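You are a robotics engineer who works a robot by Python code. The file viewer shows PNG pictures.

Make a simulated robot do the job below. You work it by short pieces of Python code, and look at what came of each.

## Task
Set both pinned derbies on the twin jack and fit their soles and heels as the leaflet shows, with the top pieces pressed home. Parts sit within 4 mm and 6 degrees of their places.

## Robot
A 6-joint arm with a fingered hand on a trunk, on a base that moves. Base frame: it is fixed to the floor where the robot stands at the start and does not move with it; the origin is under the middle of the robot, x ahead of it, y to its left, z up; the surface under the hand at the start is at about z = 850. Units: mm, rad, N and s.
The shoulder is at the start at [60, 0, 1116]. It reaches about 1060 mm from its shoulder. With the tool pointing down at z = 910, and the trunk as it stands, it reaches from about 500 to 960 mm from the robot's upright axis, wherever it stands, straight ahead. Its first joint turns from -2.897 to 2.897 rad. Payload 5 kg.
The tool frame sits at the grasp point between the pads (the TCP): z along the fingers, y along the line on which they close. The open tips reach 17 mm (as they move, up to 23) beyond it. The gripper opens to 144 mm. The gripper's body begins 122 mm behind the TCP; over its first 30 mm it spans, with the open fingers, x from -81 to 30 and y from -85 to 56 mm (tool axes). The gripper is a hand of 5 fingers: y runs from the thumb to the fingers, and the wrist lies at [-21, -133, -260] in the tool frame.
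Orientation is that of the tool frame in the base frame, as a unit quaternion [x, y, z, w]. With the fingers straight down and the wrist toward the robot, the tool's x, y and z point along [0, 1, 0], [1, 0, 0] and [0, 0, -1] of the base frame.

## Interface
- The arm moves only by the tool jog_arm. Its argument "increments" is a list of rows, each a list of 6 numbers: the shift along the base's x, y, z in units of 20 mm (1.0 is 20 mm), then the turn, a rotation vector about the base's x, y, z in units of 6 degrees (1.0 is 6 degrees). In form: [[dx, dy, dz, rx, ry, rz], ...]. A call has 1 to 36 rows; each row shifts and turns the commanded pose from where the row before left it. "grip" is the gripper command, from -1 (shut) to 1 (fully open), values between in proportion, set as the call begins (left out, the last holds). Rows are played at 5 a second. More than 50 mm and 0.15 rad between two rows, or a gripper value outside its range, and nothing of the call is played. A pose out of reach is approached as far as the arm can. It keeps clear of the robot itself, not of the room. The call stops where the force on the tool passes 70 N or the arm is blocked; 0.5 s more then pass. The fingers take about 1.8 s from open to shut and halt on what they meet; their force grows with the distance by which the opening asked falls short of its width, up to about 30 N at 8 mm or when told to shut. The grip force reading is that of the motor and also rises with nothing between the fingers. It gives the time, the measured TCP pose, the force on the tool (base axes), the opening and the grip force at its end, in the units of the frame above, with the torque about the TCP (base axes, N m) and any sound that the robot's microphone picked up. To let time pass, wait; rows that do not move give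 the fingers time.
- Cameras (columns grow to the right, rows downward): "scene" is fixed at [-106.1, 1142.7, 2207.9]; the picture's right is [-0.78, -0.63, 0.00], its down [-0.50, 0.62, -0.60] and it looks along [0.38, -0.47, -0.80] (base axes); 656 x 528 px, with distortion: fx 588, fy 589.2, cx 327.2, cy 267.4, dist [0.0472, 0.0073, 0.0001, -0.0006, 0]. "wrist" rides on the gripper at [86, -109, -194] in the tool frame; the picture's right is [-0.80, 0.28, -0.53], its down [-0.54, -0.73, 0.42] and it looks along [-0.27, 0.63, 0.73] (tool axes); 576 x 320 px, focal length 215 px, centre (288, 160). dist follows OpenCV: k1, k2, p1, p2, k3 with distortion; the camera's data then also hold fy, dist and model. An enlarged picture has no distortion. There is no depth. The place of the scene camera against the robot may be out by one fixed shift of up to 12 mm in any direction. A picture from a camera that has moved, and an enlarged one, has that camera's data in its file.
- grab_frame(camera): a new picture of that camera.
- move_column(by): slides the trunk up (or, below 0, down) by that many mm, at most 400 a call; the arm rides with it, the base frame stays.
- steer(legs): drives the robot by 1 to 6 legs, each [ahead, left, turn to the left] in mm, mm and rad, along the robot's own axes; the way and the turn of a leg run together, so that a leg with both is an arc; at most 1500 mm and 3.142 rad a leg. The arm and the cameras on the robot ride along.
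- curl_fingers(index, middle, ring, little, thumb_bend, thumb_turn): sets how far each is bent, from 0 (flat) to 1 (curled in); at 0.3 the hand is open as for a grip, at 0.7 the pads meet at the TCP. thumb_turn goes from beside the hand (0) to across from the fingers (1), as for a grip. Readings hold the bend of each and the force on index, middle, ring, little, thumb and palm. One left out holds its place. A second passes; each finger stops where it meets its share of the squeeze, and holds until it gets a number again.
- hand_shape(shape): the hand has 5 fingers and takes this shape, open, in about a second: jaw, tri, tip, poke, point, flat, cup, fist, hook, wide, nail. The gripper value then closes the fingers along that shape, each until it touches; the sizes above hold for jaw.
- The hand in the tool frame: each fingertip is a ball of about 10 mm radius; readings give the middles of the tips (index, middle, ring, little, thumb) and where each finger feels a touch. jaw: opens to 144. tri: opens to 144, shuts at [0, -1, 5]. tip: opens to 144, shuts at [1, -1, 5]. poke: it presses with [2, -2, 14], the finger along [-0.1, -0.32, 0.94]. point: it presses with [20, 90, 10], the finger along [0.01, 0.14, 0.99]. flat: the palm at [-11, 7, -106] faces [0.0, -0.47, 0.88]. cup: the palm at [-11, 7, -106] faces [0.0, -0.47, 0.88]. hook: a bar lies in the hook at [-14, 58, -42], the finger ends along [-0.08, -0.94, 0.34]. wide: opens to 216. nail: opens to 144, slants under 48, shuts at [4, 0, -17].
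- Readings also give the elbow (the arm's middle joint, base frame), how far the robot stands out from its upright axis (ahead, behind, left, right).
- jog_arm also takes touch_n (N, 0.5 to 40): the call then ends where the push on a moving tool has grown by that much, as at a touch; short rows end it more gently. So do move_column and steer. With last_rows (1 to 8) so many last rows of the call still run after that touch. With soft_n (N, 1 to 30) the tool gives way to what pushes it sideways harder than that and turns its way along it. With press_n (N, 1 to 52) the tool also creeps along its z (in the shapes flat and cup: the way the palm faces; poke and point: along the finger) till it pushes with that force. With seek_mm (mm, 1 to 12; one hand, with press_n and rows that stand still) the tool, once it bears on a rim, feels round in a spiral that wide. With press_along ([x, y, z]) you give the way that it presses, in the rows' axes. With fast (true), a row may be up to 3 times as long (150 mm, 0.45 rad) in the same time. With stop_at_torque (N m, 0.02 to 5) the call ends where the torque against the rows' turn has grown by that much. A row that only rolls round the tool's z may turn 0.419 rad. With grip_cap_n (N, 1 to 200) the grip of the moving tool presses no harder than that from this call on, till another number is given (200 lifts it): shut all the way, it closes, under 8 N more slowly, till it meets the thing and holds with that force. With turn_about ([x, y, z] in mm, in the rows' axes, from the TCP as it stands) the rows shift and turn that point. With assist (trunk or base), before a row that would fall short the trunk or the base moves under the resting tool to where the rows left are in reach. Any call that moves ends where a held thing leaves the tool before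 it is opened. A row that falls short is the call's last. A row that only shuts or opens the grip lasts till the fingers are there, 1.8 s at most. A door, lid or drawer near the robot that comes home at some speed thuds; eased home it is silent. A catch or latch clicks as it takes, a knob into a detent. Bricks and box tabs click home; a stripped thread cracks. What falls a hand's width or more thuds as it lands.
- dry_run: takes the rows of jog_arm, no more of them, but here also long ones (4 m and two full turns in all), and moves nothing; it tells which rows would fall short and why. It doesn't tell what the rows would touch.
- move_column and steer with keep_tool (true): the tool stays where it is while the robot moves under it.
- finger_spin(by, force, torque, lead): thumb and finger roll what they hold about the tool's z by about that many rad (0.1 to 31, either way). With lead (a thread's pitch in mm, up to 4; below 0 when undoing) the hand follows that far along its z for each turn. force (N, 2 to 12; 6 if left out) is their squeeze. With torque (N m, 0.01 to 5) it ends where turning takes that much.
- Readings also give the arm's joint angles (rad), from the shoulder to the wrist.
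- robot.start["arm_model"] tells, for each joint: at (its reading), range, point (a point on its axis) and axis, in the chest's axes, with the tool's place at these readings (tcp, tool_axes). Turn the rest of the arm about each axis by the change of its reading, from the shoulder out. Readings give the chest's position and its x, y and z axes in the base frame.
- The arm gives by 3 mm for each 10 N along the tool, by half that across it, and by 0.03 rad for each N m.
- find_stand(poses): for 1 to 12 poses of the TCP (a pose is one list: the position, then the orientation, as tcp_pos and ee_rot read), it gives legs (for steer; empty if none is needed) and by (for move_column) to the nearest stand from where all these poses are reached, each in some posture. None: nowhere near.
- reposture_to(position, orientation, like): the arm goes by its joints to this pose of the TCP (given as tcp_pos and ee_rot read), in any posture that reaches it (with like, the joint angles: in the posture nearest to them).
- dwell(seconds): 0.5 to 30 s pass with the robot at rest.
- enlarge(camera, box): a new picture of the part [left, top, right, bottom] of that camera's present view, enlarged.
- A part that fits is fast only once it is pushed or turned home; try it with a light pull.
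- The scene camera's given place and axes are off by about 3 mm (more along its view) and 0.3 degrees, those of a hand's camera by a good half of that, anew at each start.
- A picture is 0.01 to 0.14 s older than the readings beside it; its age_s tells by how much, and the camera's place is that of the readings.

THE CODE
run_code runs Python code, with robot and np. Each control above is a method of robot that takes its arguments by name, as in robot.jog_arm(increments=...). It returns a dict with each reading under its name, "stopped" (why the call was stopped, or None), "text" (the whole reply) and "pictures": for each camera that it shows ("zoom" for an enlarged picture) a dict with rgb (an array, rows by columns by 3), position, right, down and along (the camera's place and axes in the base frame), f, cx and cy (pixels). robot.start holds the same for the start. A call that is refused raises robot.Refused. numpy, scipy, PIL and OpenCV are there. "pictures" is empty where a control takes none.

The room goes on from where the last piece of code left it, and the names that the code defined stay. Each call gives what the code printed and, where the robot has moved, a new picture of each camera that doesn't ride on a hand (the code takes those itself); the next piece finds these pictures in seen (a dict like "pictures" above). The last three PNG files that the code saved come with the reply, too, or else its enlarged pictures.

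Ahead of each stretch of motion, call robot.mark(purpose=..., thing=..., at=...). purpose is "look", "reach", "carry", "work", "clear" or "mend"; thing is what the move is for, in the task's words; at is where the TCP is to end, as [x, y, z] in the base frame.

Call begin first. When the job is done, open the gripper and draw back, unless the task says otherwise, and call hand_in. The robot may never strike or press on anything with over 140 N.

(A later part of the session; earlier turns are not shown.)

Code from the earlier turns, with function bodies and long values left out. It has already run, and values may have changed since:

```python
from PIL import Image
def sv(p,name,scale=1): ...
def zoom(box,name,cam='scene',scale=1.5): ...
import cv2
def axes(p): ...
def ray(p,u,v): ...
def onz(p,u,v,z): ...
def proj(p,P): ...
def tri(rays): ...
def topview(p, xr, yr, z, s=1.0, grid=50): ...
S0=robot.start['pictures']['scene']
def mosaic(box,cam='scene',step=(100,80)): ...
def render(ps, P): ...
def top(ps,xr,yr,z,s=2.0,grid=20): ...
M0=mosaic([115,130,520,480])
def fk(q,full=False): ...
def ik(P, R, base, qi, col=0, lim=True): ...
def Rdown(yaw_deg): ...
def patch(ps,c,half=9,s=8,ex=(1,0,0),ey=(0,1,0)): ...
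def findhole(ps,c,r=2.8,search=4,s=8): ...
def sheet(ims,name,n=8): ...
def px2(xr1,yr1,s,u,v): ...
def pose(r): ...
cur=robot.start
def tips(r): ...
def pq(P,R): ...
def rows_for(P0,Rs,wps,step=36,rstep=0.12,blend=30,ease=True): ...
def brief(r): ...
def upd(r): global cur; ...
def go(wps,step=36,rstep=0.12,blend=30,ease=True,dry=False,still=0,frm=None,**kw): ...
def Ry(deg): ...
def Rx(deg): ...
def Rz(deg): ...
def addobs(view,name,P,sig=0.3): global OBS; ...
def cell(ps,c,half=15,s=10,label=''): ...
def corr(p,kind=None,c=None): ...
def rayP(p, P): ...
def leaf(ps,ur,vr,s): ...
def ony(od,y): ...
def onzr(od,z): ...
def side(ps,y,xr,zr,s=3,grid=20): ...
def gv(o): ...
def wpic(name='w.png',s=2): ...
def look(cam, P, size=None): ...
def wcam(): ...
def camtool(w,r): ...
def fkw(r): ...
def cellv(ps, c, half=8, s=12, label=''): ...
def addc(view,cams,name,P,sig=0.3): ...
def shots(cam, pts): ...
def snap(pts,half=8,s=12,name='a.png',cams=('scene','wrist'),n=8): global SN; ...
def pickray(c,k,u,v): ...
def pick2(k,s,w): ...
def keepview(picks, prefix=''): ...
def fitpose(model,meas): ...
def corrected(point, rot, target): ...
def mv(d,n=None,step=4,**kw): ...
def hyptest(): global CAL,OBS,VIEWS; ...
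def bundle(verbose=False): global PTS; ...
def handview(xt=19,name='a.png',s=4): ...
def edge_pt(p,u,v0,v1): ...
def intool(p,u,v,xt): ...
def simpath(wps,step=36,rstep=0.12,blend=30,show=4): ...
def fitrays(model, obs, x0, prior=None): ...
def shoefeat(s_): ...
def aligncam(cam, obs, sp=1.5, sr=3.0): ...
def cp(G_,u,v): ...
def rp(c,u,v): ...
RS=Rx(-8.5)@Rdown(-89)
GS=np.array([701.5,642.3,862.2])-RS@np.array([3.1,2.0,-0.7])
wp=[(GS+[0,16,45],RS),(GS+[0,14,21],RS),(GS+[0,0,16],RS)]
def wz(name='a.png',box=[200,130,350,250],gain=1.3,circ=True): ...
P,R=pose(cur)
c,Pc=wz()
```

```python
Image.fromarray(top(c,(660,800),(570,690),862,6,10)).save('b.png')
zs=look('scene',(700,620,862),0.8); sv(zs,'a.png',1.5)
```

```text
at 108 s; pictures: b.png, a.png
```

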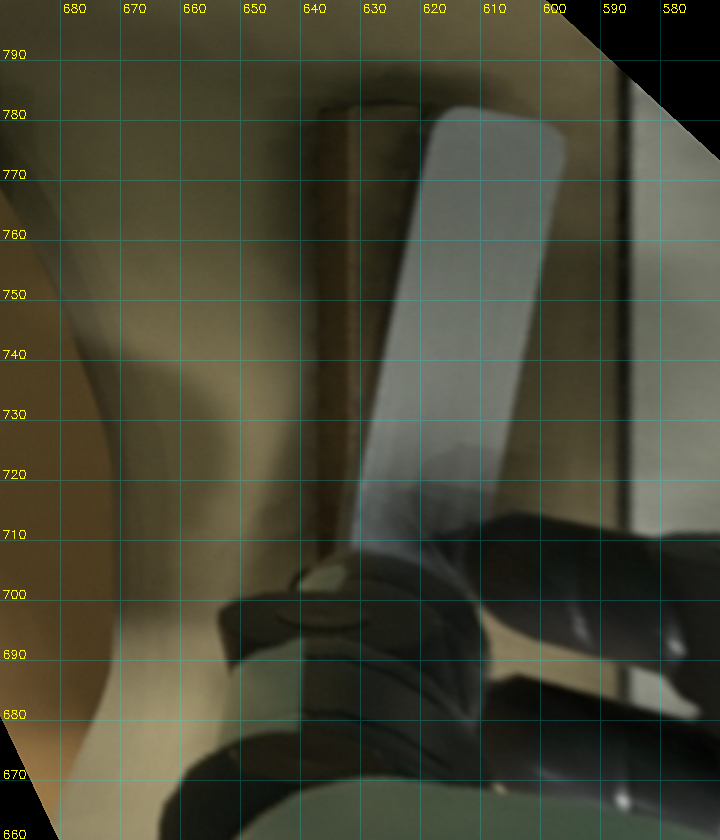

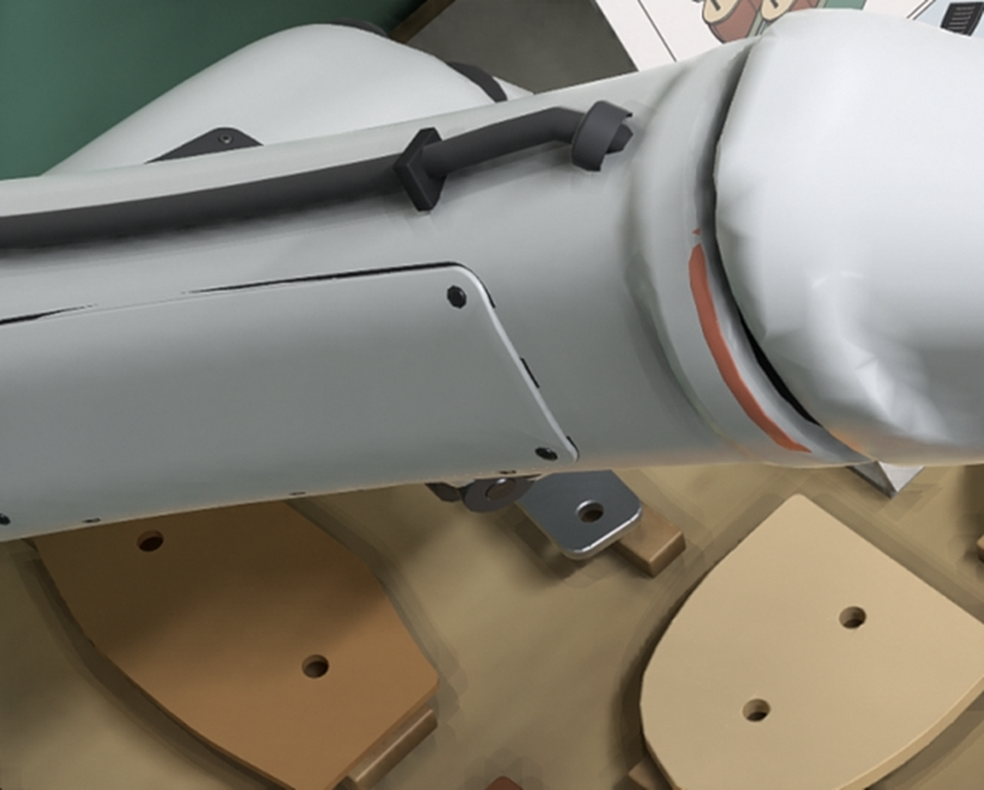

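```python
cz=corr(zs); od3=ray(cz,591/1.5,512/1.5)
def pr(c,P): o=c['position']; d=np.array(P,float)-o; return o,d/np.linalg.norm(d)
for z_ in (863,865.5,867.6): print(z_,onzr(od3,z_))
toe=np.array([780.7,606.3,862.]); print([ (z_,np.linalg.norm(onzr(od3,z_)-toe)) for z_ in (863,865.5,867.6)])
Image.fromarray(top(cz,(635,690),(600,665),866,12,10)).save('a.png')
```

```text
863 [659.39 628.79 863.  ]
865.5 [657.97 629.76 865.5 ]
867.6 [656.77 630.58 867.6 ]
[(863, np.float64(123.37973571934533)), (865.5, np.float64(125.0040832152052)), (867.6, np.float64(126.40880939089496))]
at 108 s; pictures: a.png
```

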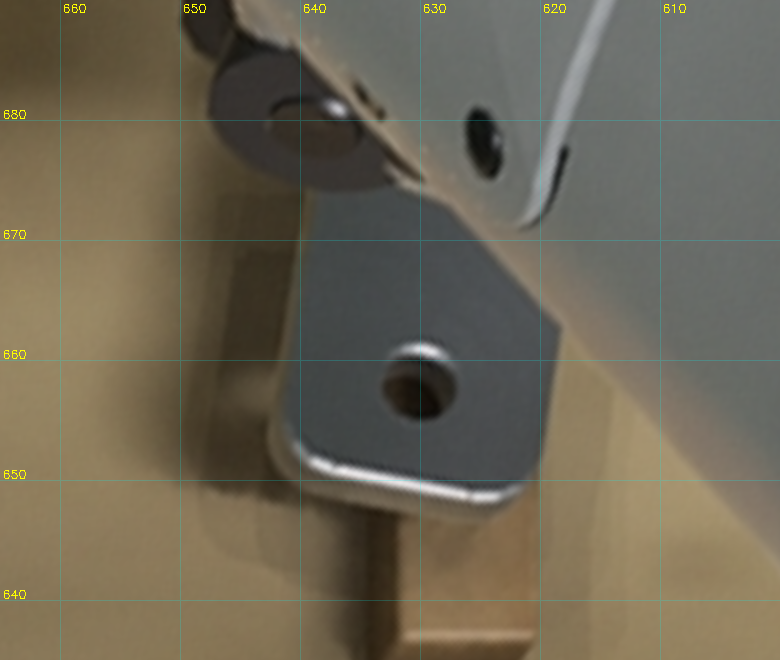

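```python
robot.mark(purpose='mend',thing='shank for the left derby',at=[685,650,864])
upd(robot.curl_fingers(index=0.46,middle=0.46,thumb_bend=0.745)); print(cur['fingertips'],cur['bend'])
RS=Rx(-7)@Rdown(-95)
th=np.array([2.9,1.8,0.2])
GS=np.array([687.6,647.6,864.6])-RS@th; print(GS)
go([(GS+[0,0,17],RS)],step=6,rstep=0.03,still=2); print(cur['fingertips'],cur['stands out'])
c,Pc=wz(); P,R=pose(cur); print('tips',np.array(cur['fingertips'])[[0,1,4]]@R.T+Pc)
Image.fromarray(top(c,(650,800),(570,690),862,6,10)).save('b.png')
```

```text
t=109.3 tcp [699.  650.2 874.3] yaw -88.94 z-axis [-0.003, -0.146, -0.989] F [0.4, -0.7, 0.7] T [-0.01, -0.03, -0.05] open 39.0 gf 0.1 ff [0.0, 0.1, 0.1, 0.1, 0.1, 0.0] | stop: None 
[[9.2, 53.2, 5.8], [-16.0, 52.1, 5.5], [-35.5, -10.3, -78.0], [-50.8, -10.8, -87.0], [2.3, 0.2, 0.4]] [0.46, 0.46, 0.95, 0.96, 0.74, 1.0]
[684.87 649.66 864.55]
t=111.2 tcp [683.8 647.8 881.4] yaw -95.22 z-axis [0.004, -0.124, -0.992] F [-0.4, 0.0, 0.4] T [-0.02, 0.03, 0.02] open 38.0 gf 0.0 ff [0.0, 0.0, 0.0, 0.0, 0.1, 0.0] | stop: None 
[[9.2, 53.2, 5.8], [-16.0, 52.1, 5.5], [-35.5, -10.3, -78.0], [-50.8, -10.8, -87.0], [2.3, 0.2, 0.4]] [818.0, 319.0, 384.0, 319.0]
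tcp by camera [684.01 650.94 881.61]
tips [[688.39 596.82 882.55]
 [663.39 600.19 882.32]
 [686.28 650.49 881.27]]
at 111 s; pictures: scene, a.png, b.png
```

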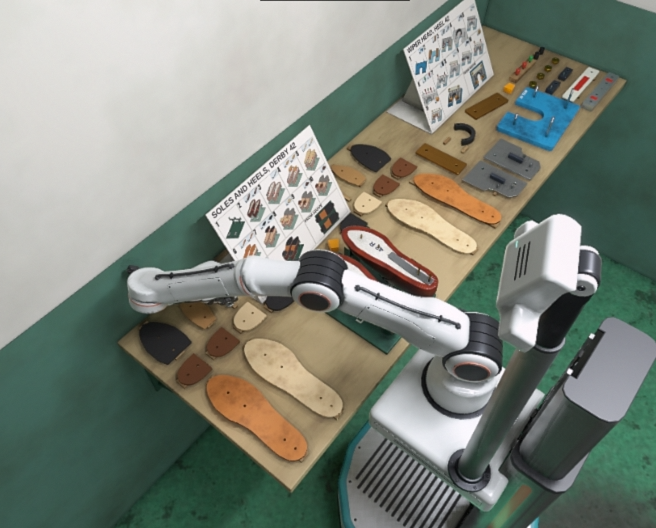

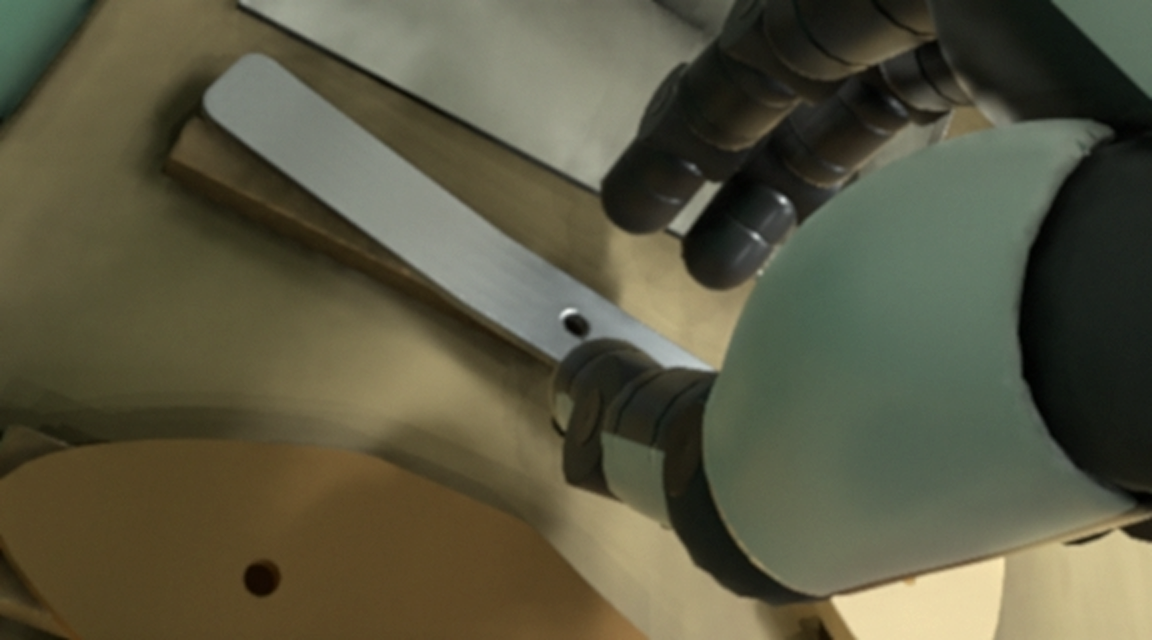

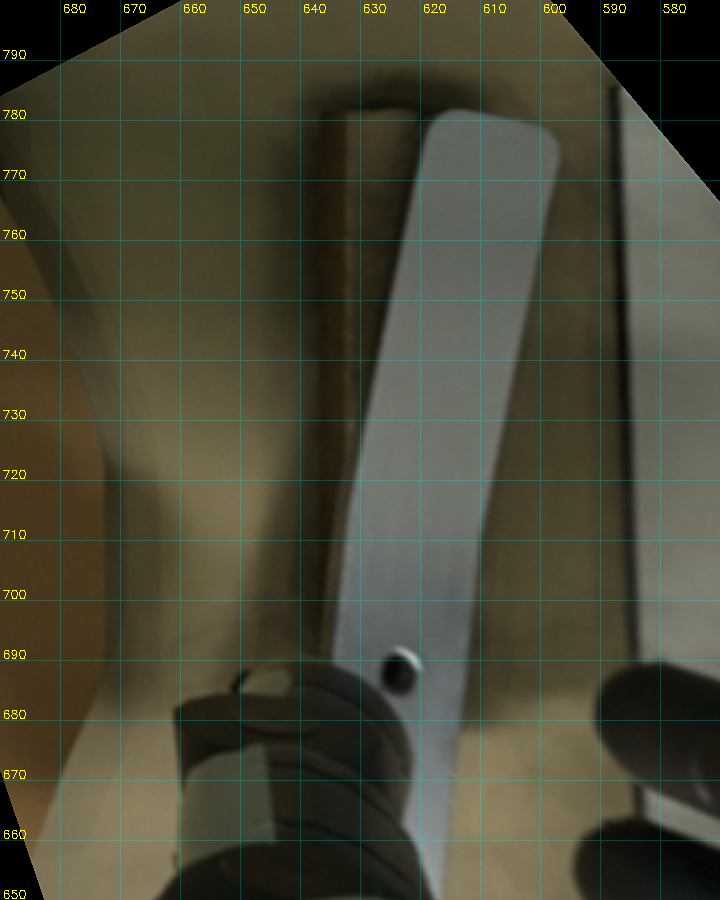

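```python
print(cur['text'])
M2=mosaic([190,115,370,320]); c2=corr(M2); cS0=corr(M0)
Image.fromarray(np.hstack([top(c2,(520,830),(420,660),858,2.5),top(cS0,(520,830),(420,660),858,2.5)])).save('a.png')
a=cv2.resize(seen['scene']['rgb'][100:340,170:400],None,fx=3,fy=3);b=cv2.resize(S0['rgb'][100:340,170:400],None,fx=3,fy=3)
Image.fromarray(cv2.addWeighted(a,0.5,b,0.5,0)).save('b.png')
```

```text
clock: 111.2
tcp_pos: [683.8, 647.8, 881.4]
ee_rot: [0.997, -0.045, 0.005, 0.062]
wrist_force: [-0.4, 0.0, 0.4]
mean force: [0.24, 0.15, -0.03]
torque: [-0.02, 0.03, 0.02]
opening: 38.0
grasp_force: 0.0
shape: fingers
bend: [0.46, 0.47, 0.95, 0.96, 0.76, 1.0]
finger forces: [0.0, 0.0, 0.0, 0.0, 0.1, 0.0]
fingertips: [[9.2, 53.2, 5.8], [-16.0, 52.1, 5.5], [-35.5, -10.3, -78.0], [-50.8, -10.8, -87.0], [2.3, 0.2, 0.4]]
joint angles: [-0.483, 1.033, 0.0, 0.976, -1.267, 1.946, 1.649]
elbow: [329.5, 632.1, 1259.3]
joints allow a turn about the tool's z of: [0.349, -1.745]
trunk travel left (down, up): [-525.0, 65.0]
robot x, y, heading: [-16.6, 483.9, -0.002]
stands out: [818.0, 319.0, 384.0, 319.0]
chest position: [-17.5, 486.0, 1116.6]
chest axes: [[1.0, -0.0019, -0.0016], [0.0019, 1.0, -0.0013], [0.0016, 0.0013, 1.0]]
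at 111 s; pictures: a.png, b.png
```

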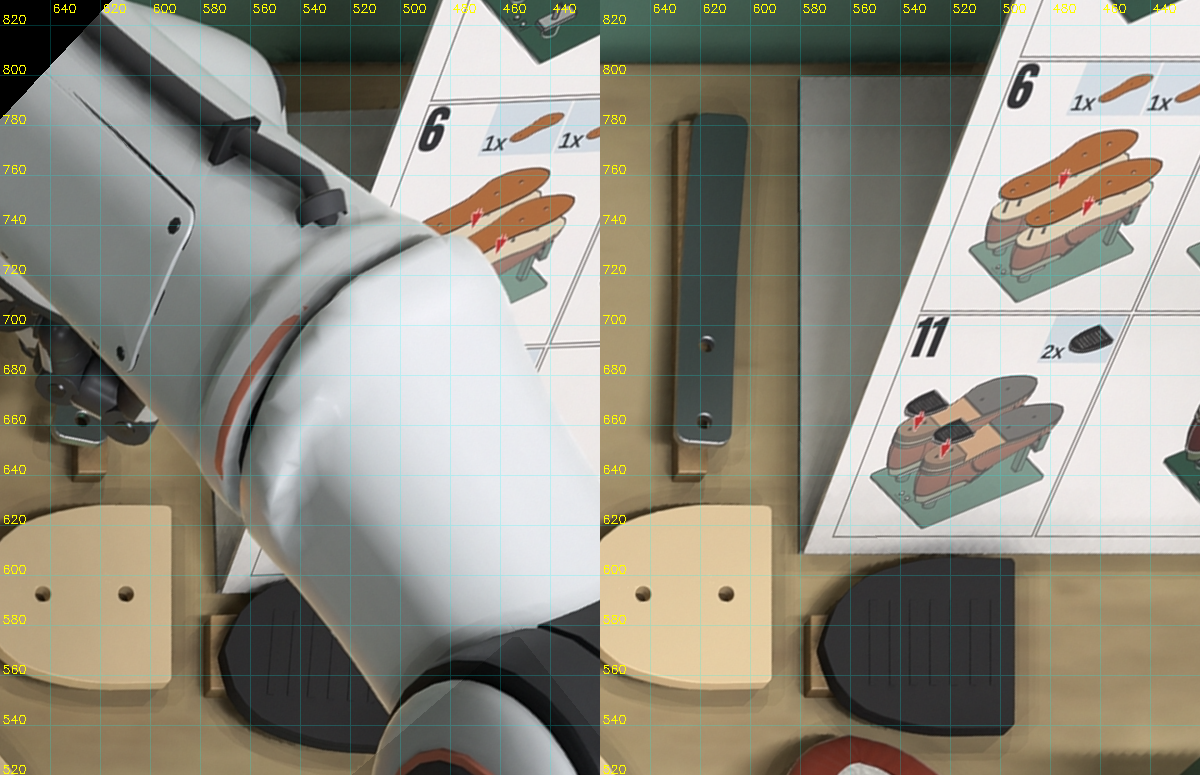

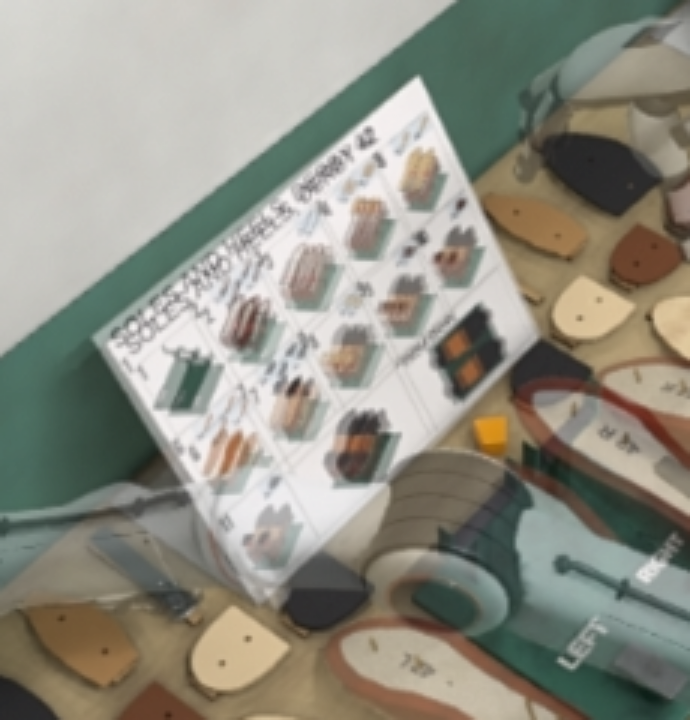

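```python
P,R=pose(cur)
go([(P+[0,-1.5,-8],R),(P+[0,-2.7,-17],R)],step=4.5,blend=1,ease=False,touch_n=2.5); print(cur.get('touch'))
upd(robot.curl_fingers(index=0.62,middle=0.62)); print(cur['fingertips'],cur['bend'],cur.get('touch'))
c,Pc=wz();P,R=pose(cur); print('tips',np.array(cur['fingertips'])[[0,1,4]]@R.T+Pc)
```

```text
t=112.5 tcp [684.  645.9 864.7] yaw -95.10 z-axis [0.003, -0.124, -0.992] F [-0.3, 0.2, 0.6] T [0.0, 0.0, 0.0] open 38.0 gf 0.1 ff [0.0, 0.0, 0.0, 0.0, 0.5, 0.1] | stop: None 
[None, None, None, None, [6.2, 0.1, 11.9]]
t=113.8 tcp [684.  645.6 865.1] yaw -95.11 z-axis [0.005, -0.124, -0.992] F [-0.6, -1.5, 1.3] T [-0.01, -0.02, -0.01] open 27.1 gf 1.6 ff [0.9, 1.5, 0.1, 0.0, 1.9, 0.0] | stop: None 
[[9.7, 38.7, 7.2], [-15.3, 38.5, 7.5], [-35.5, -10.3, -78.0], [-50.8, -10.8, -87.0], [2.0, -1.9, 0.3]] [0.53, 0.54, 0.95, 0.96, 0.73, 1.0] [[10.2, 29.9, 6.3], [-15.5, 29.9, 8.9], None, None, [3.0, 2.8, 7.6]]
tcp by camera [684.93 646.45 865.22]
tips [[691.21 606.46 863.  ]
 [666.32 608.8  862.29]
 [687.09 648.12 864.72]]
at 114 s; pictures: scene, a.png
```

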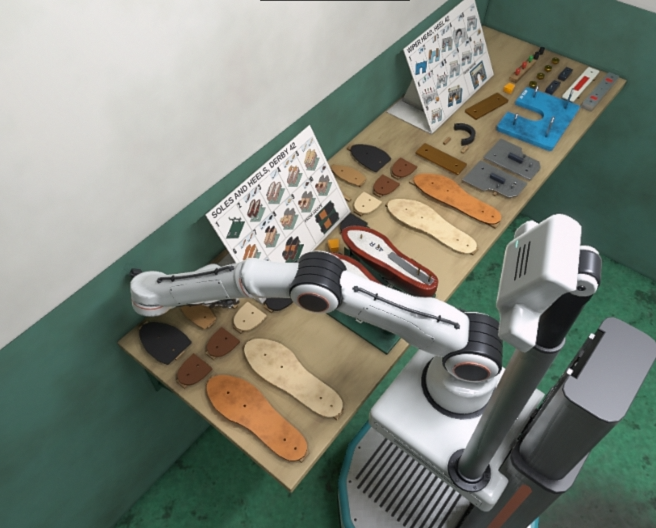

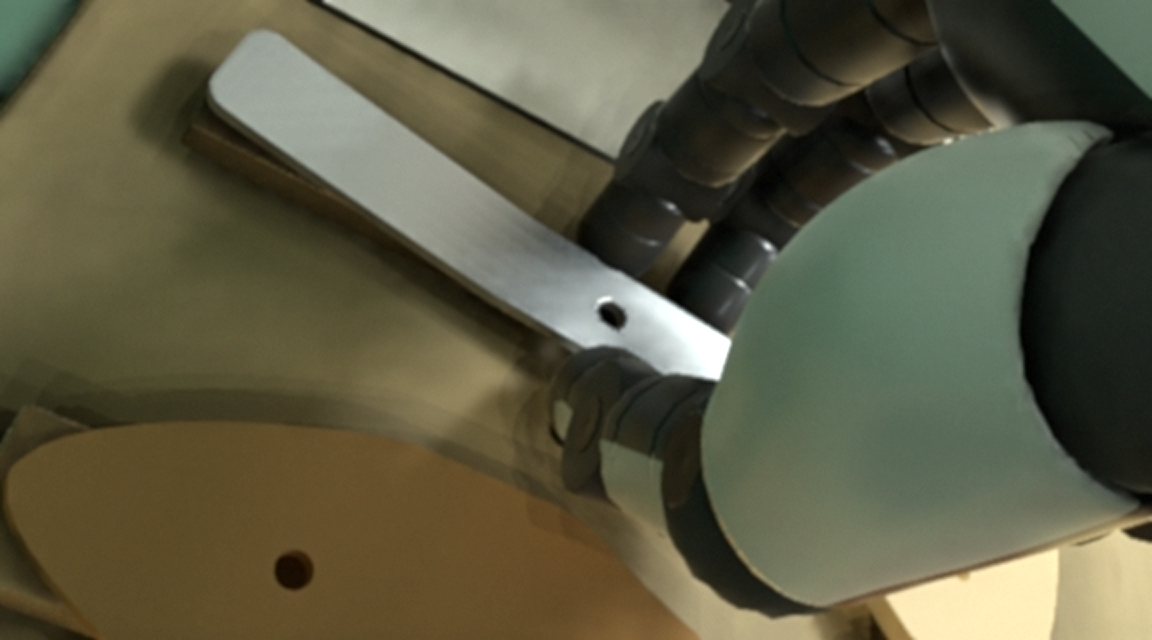

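```python
upd(robot.dwell(seconds=1.0)); print(cur['fingertips'],cur['bend'],cur.get('touch'))
c,Pc=wz()
```

```text
t=114.8 tcp [683.9 645.9 864.8] yaw -95.10 z-axis [0.003, -0.124, -0.992] F [-0.4, -0.7, 0.5] T [-0.01, 0.03, -0.01] open 25.8 gf 3.9 ff [2.0, 2.1, 0.1, 0.0, 3.1, 0.1] | stop: None 
[[10.7, 41.4, 6.9], [-16.1, 39.3, 6.7], [-35.5, -10.3, -78.0], [-50.8, -10.8, -87.0], [3.3, 1.2, -0.1]] [0.52, 0.53, 0.95, 0.96, 0.76, 1.0] [[10.5, 33.0, 5.9], [-16.4, 31.7, 9.3], None, None, [2.7, 10.7, 3.5]]
tcp by camera [684.46 646.88 865.1 ]
at 115 s; pictures: scene, a.png
```

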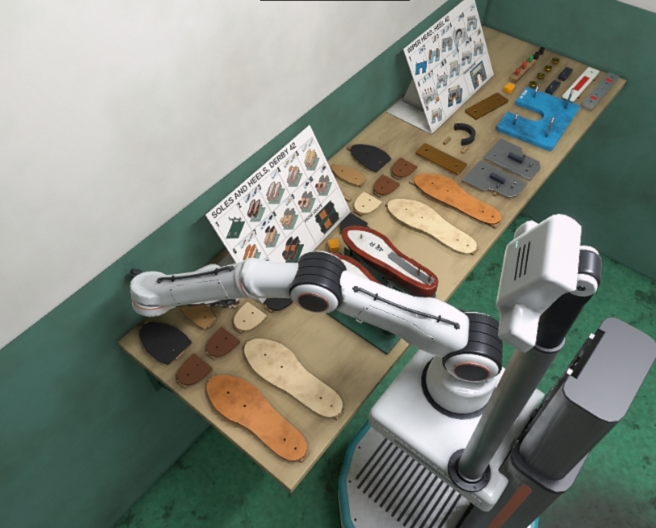

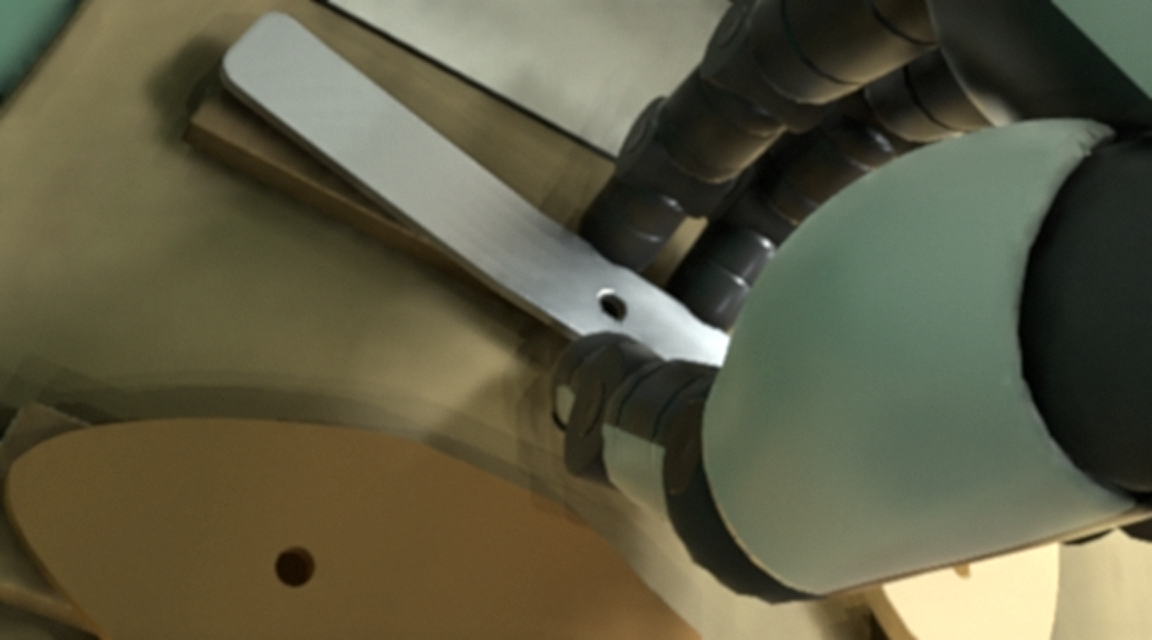

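```python
upd(robot.curl_fingers(index=0.62,middle=0.62,thumb_bend=0.765)); print(cur['fingertips'],cur['bend'],cur.get('touch'))
c,Pc=wz()
```

```text
t=116.1 tcp [685.  645.2 864.6] yaw -95.00 z-axis [0.004, -0.128, -0.992] F [0.2, -3.4, 3.3] T [-0.08, 0.02, 0.02] open 18.4 gf 2.1 ff [0.8, 3.0, 0.1, 0.0, 0.1, 0.0] | stop: None 
[[8.9, 35.0, 5.9], [-16.5, 36.9, 6.6], [-35.5, -10.3, -78.0], [-50.8, -10.8, -87.0], [2.5, 2.8, -1.4]] [0.56, 0.54, 0.95, 0.96, 0.76, 1.0] [[7.4, 27.8, 10.7], [-16.8, 30.2, 11.3], None, None, None]
tcp by camera [685.62 646.34 865.95]
at 116 s; pictures: scene, a.png
```

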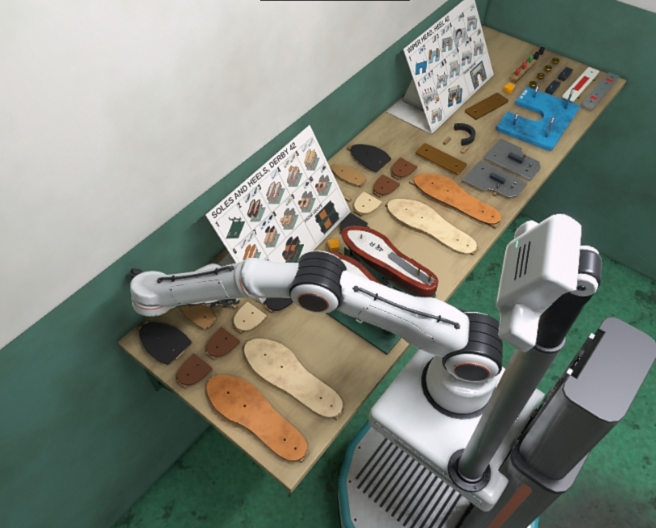

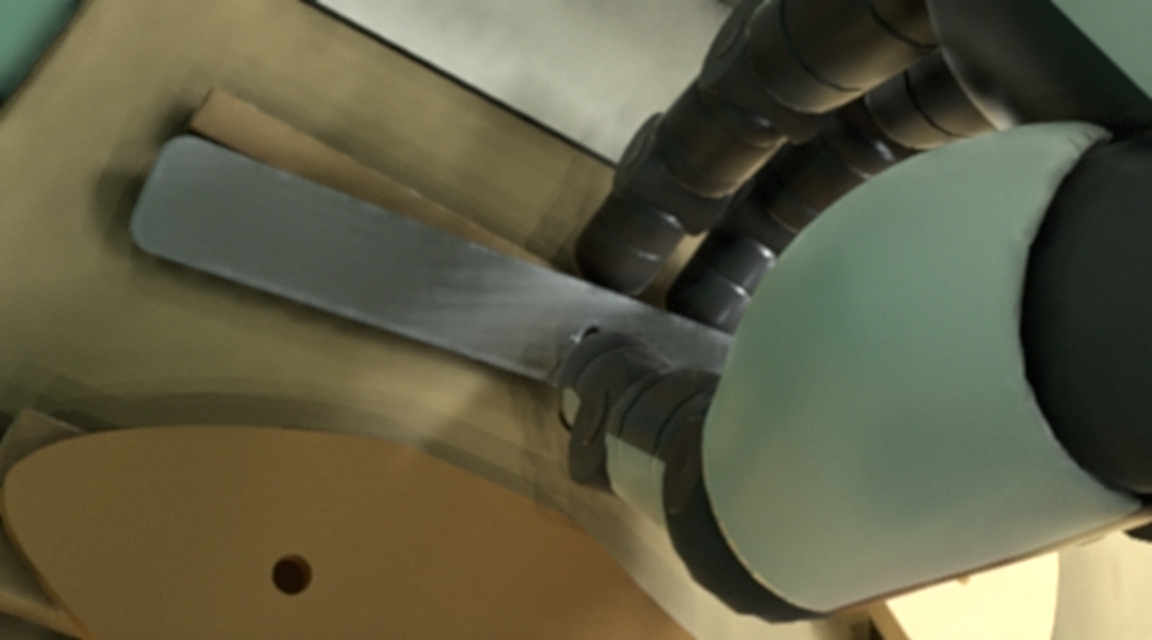

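```python
upd(robot.curl_fingers(index=0.5,middle=0.5,thumb_bend=0.74)); print(cur['fingertips'],cur['bend'],cur.get('touch'))
c,Pc=wz()
Image.fromarray(top(c,(650,800),(570,700),857,6,10)).save('b.png')
zs=look('scene',(700,620,862),0.8); cz=corr(zs); Image.fromarray(top(cz,(630,700),(600,690),857,10,10)).save('c.png')
```

```text
t=117.6 tcp [682.9 645.2 863. ] yaw -95.34 z-axis [0.004, -0.126, -0.992] F [0.0, 0.6, 0.0] T [-0.01, -0.01, 0.03] open 30.9 gf 0.2 ff [0.0, 0.1, 0.0, 0.1, 0.1, 0.0] | stop: None 
[[9.2, 43.7, 7.2], [-16.1, 43.9, 6.8], [-35.5, -10.3, -78.0], [-50.8, -10.8, -87.0], [2.4, -0.7, -1.2]] [0.51, 0.51, 0.95, 0.96, 0.75, 1.0] None
tcp by camera [684.47 646.47 863.95]
at 118 s; pictures: scene, a.png, b.png, c.png
```

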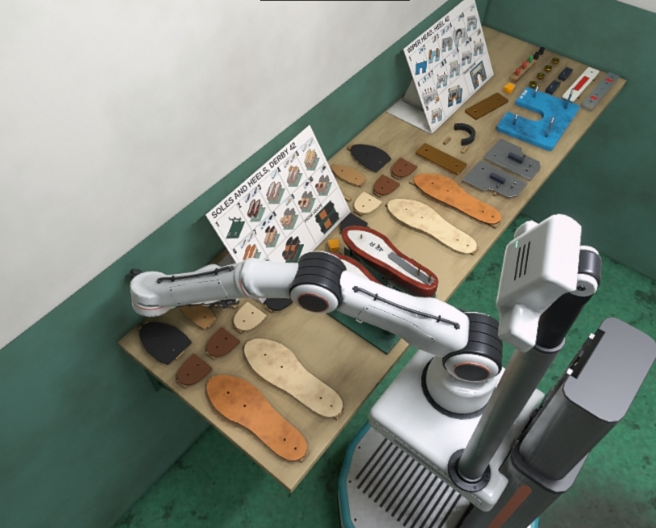

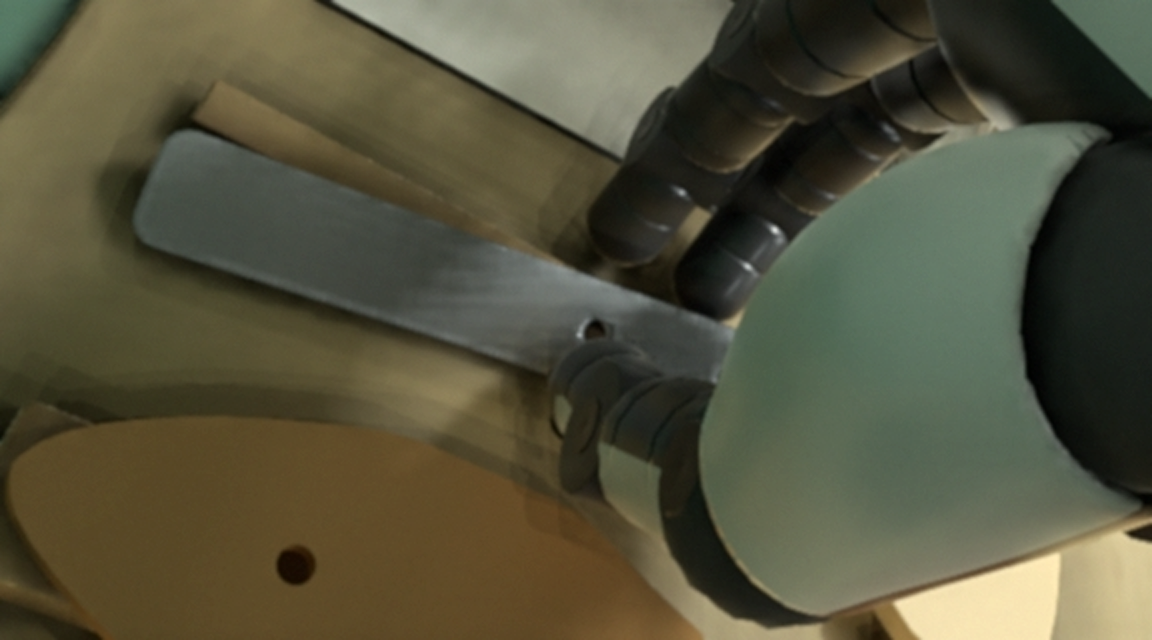

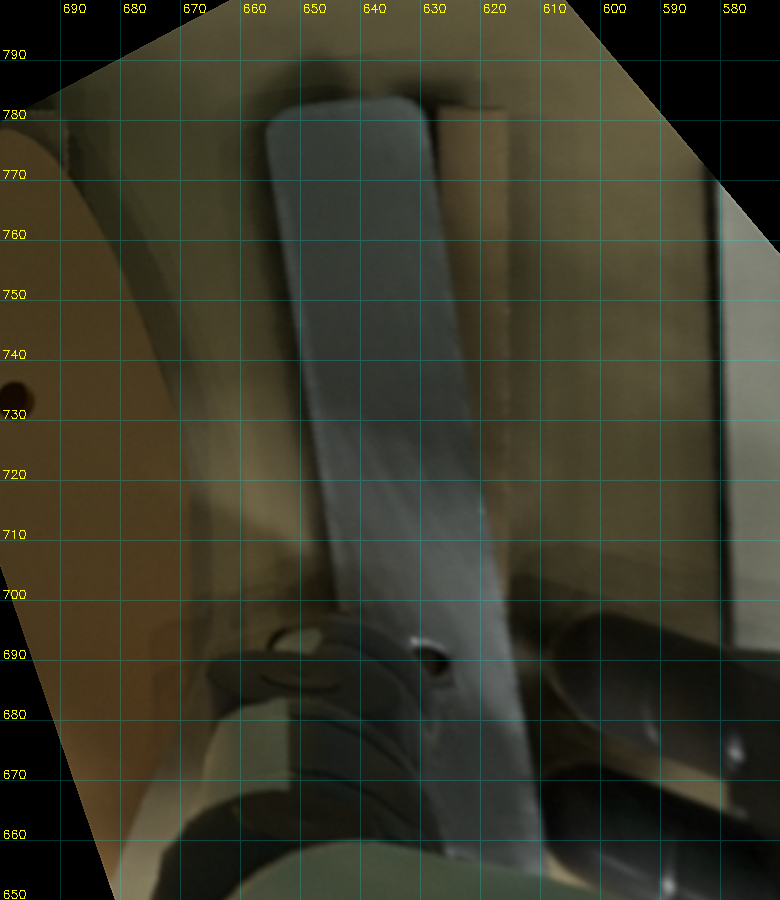

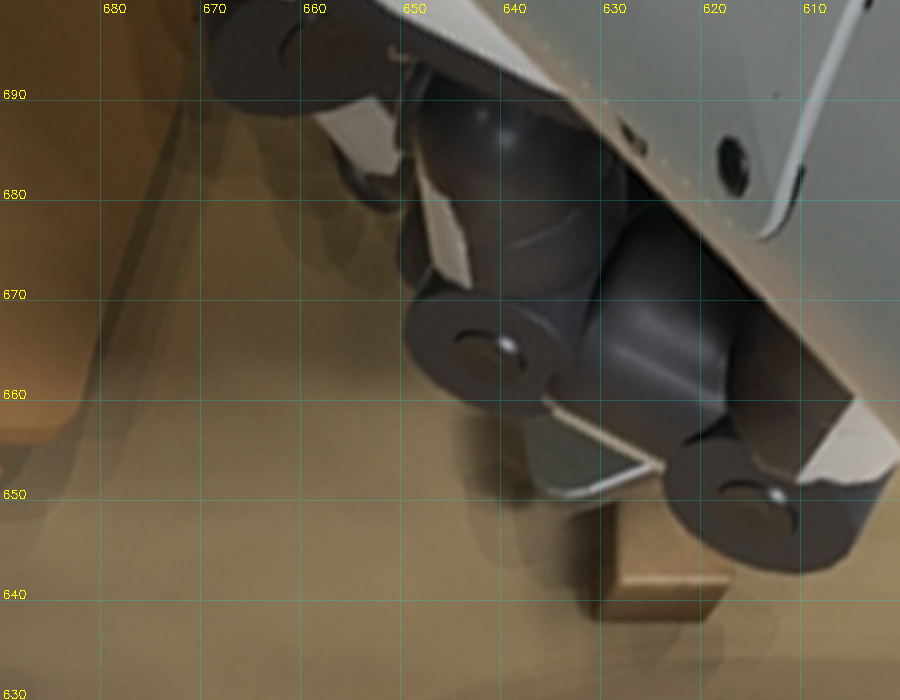

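```python
P,R=pose(cur)
RP=Rdown(-85.5)
fm=np.array([-3.4,44.0,7.0])  # midpoint of index and middle tips
T1=np.array([680.0,623.3,882.])-RP@fm; print(T1)
go([(P+[2,1,12],R),(P+[3,8,20],Rx(-4)@Rdown(-92)),(T1,RP)],step=9,rstep=0.05,blend=3)
upd(robot.curl_fingers(thumb_bend=0.78)); print(cur['fingertips'],cur.get('touch'))
c,Pc=wz();P,R=pose(cur); print('tips',np.array(cur['fingertips'])[[0,1,4]]@R.T+Pc)
Image.fromarray(top(c,(650,800),(570,700),857,6,10)).save('b.png')
zs=look('scene',(700,620,862),0.8); cz=corr(zs); Image.fromarray(top(cz,(630,700),(600,690),862,10,10)).save('c.png')
```

```text
[679.94 667.43 889.  ]
t=119.3 tcp [681.  667.5 890.8] yaw -85.42 z-axis [-0.008, 0.004, -1.0] F [-0.3, -0.1, -0.2] T [0.02, 0.04, -0.01] open 31.0 gf 0.1 ff [0.0, 0.0, 0.1, 0.0, 0.0, 0.0] | stop: None 
t=120.2 tcp [681.  667.5 890.7] yaw -85.42 z-axis [-0.008, 0.004, -1.0] F [0.1, -0.3, -0.2] T [-0.04, -0.02, 0.01] open 22.2 gf 0.0 ff [0.0, 0.0, 0.0, 0.1, 0.0, 0.0] | stop: None 
[[8.6, 45.7, 5.0], [-14.8, 46.1, 6.0], [-35.5, -10.3, -78.0], [-50.8, -10.8, -87.0], [4.3, 10.5, -4.4]] None
tcp by camera [679.77 668.26 890.22]
tips [[691.95 623.41 884.95]
 [668.65 621.15 884.13]
 [684.93 658.12 894.54]]
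at 120 s; pictures: scene, a.png, b.png, c.png
```

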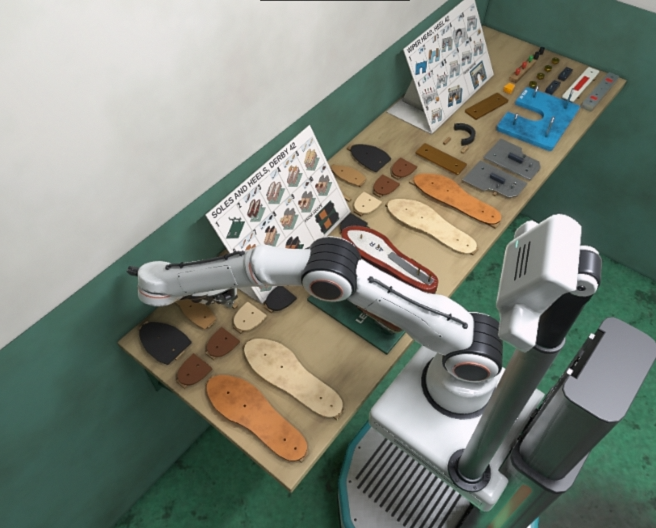

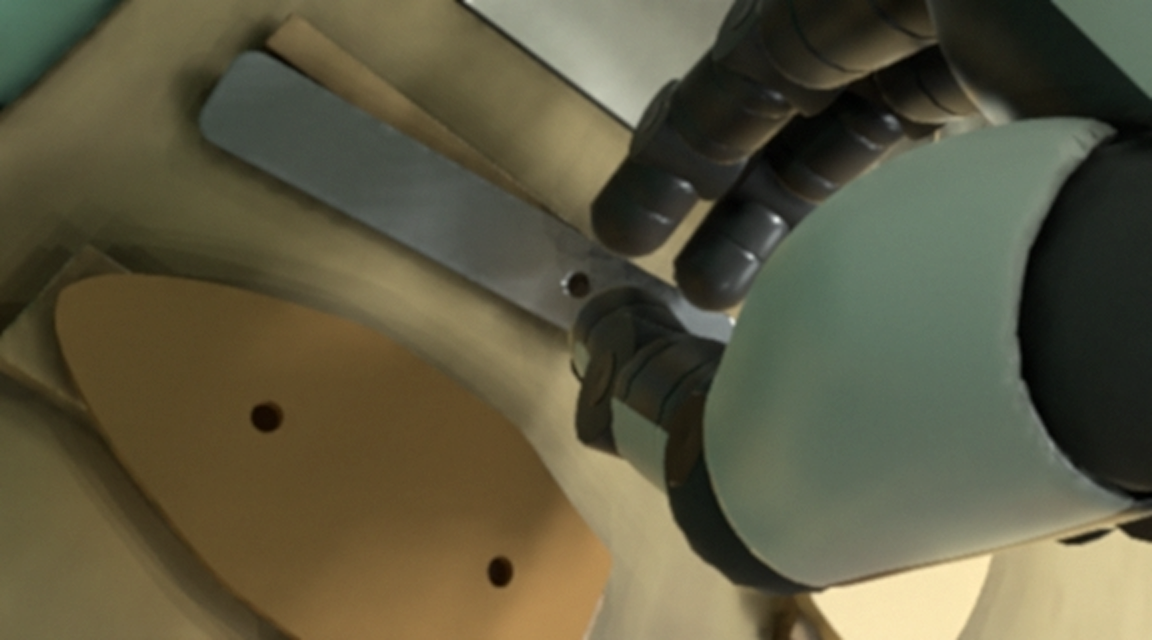

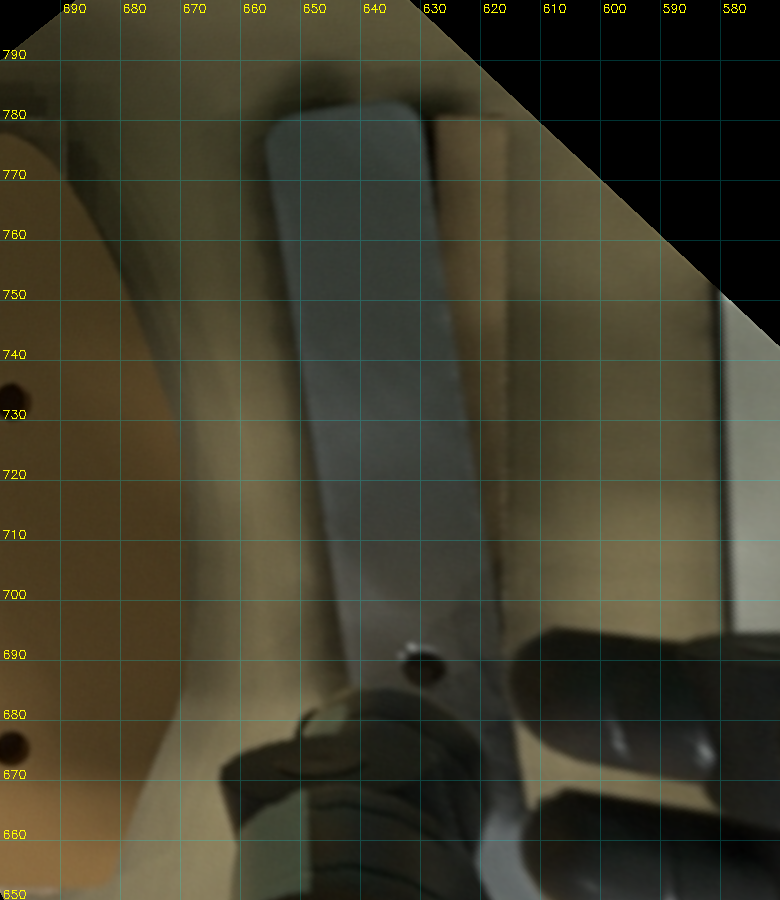

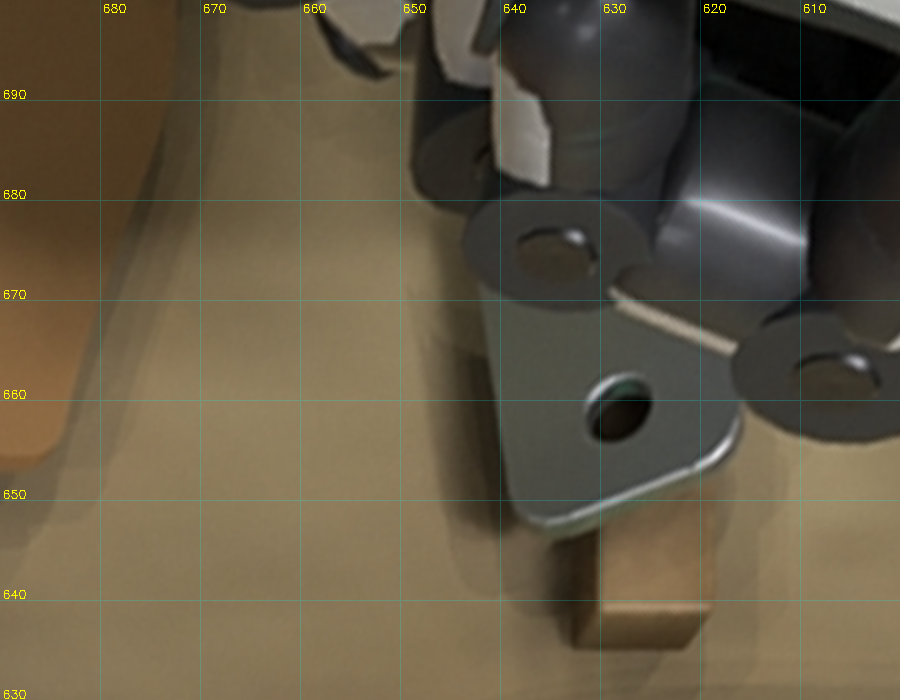

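```python
P,R=pose(cur)
go([(P+[0,3,-5],R),(P+[0,3,-17],R)],step=3,blend=1,ease=False,touch_n=4); print(cur['fingertips'],cur.get('touch'))
c,Pc=wz();P,R=pose(cur); print('tips',np.array(cur['fingertips'])[[0,1,4]]@R.T+Pc)
Image.fromarray(top(c,(650,800),(570,700),862,6,10)).save('b.png')
```

```text
t=122.0 tcp [680.7 670.6 879.2] yaw -85.41 z-axis [-0.008, 0.002, -1.0] F [0.4, -0.3, 1.1] T [-0.09, -0.01, 0.04] open 22.6 gf 0.8 ff [1.3, 0.1, 0.1, 0.0, 0.0, 0.0] | stop: stopped in row 6: the force on the tool changed by as much as was asked; the commanded pose now lies on the row's line, as far along as the tool got 
[[7.8, 45.4, 5.6], [-16.2, 46.4, 5.1], [-35.5, -10.3, -78.0], [-50.8, -10.8, -87.0], [4.3, 10.5, -4.4]] [[13.1, 49.2, 17.2], None, None, None, None]
tcp by camera [681.28 673.87 879.24]
tips [[692.64 629.25 873.47]
 [668.8  626.33 874.16]
 [686.44 663.74 883.58]]
at 122 s; pictures: scene, a.png, b.png
```

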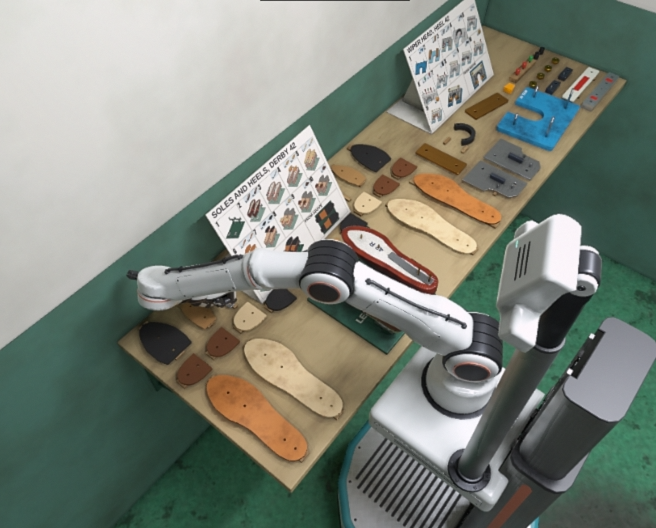

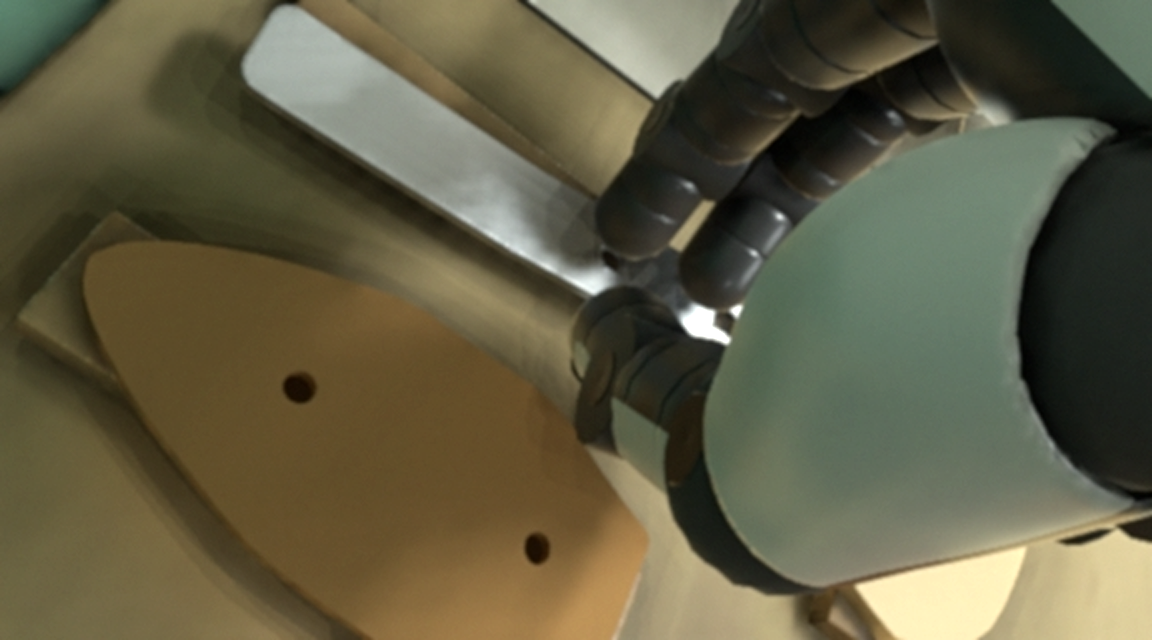

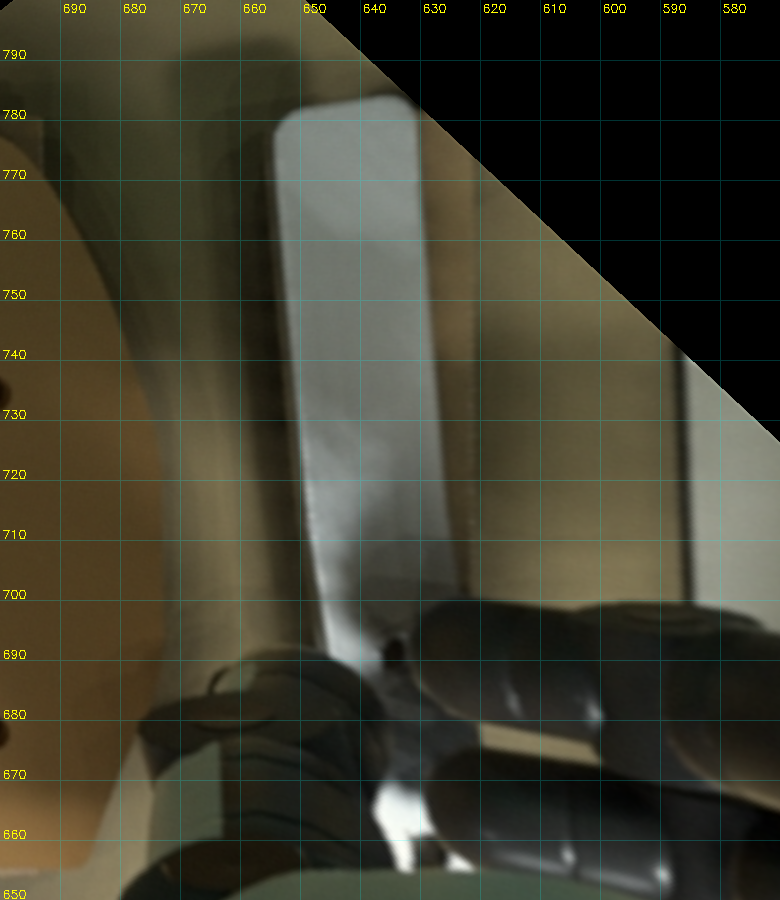

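```python
def holepos(c,g,z):
    Q,im=findhole(c,(g[0],g[1],z),r=3.15,search=4); return Q
f0=holepos(c,PTS['fillL0']+[0,1.5,0],864.7); print(f0)
mv([0,0,-2],n=1,still=1); print(cur.get('touch'))
mv([0,-2.5,0],n=2,still=1); print(cur['fingertips'][:2],cur.get('touch'))
c,Pc=wz();P,R=pose(cur); print('tips',np.array(cur['fingertips'])[[0,1,4]]@R.T+Pc)
print(holepos(c,PTS['fillL0']+[0,1.5,0],864.7))
Image.fromarray(top(c,(650,800),(570,700),862,6,10)).save('b.png')
```

```text
[734.74 702.42 864.7 ]
t=122.9 tcp [681.2 670.4 878.7] yaw -85.41 z-axis [-0.004, -0.0, -1.0] F [1.4, -0.4, 3.5] T [-0.12, -0.06, 0.06] open 22.5 gf 1.8 ff [3.5, 0.0, 0.0, 0.1, 0.1, 0.1] | stop: None 
[[13.7, 47.4, 17.7], None, None, None, None]
t=124.1 tcp [680.8 669.7 878.5] yaw -85.64 z-axis [-0.006, 0.004, -1.0] F [0.6, 0.5, 1.9] T [-0.06, 0.03, -0.01] open 24.6 gf 1.0 ff [0.1, 2.0, 0.0, 0.0, 0.1, 0.0] | stop: None 
[[8.9, 48.0, 4.7], [-15.0, 45.5, 5.5]] [None, [-9.8, 42.8, 16.7], None, None, None]
tcp by camera [681.09 671.19 878.85]
tips [[693.58 624.02 873.9 ]
 [669.56 624.7  873.25]
 [686.21 661.03 883.18]]
[735.37 701.04 864.7 ]
at 124 s; pictures: scene, a.png, b.png
```

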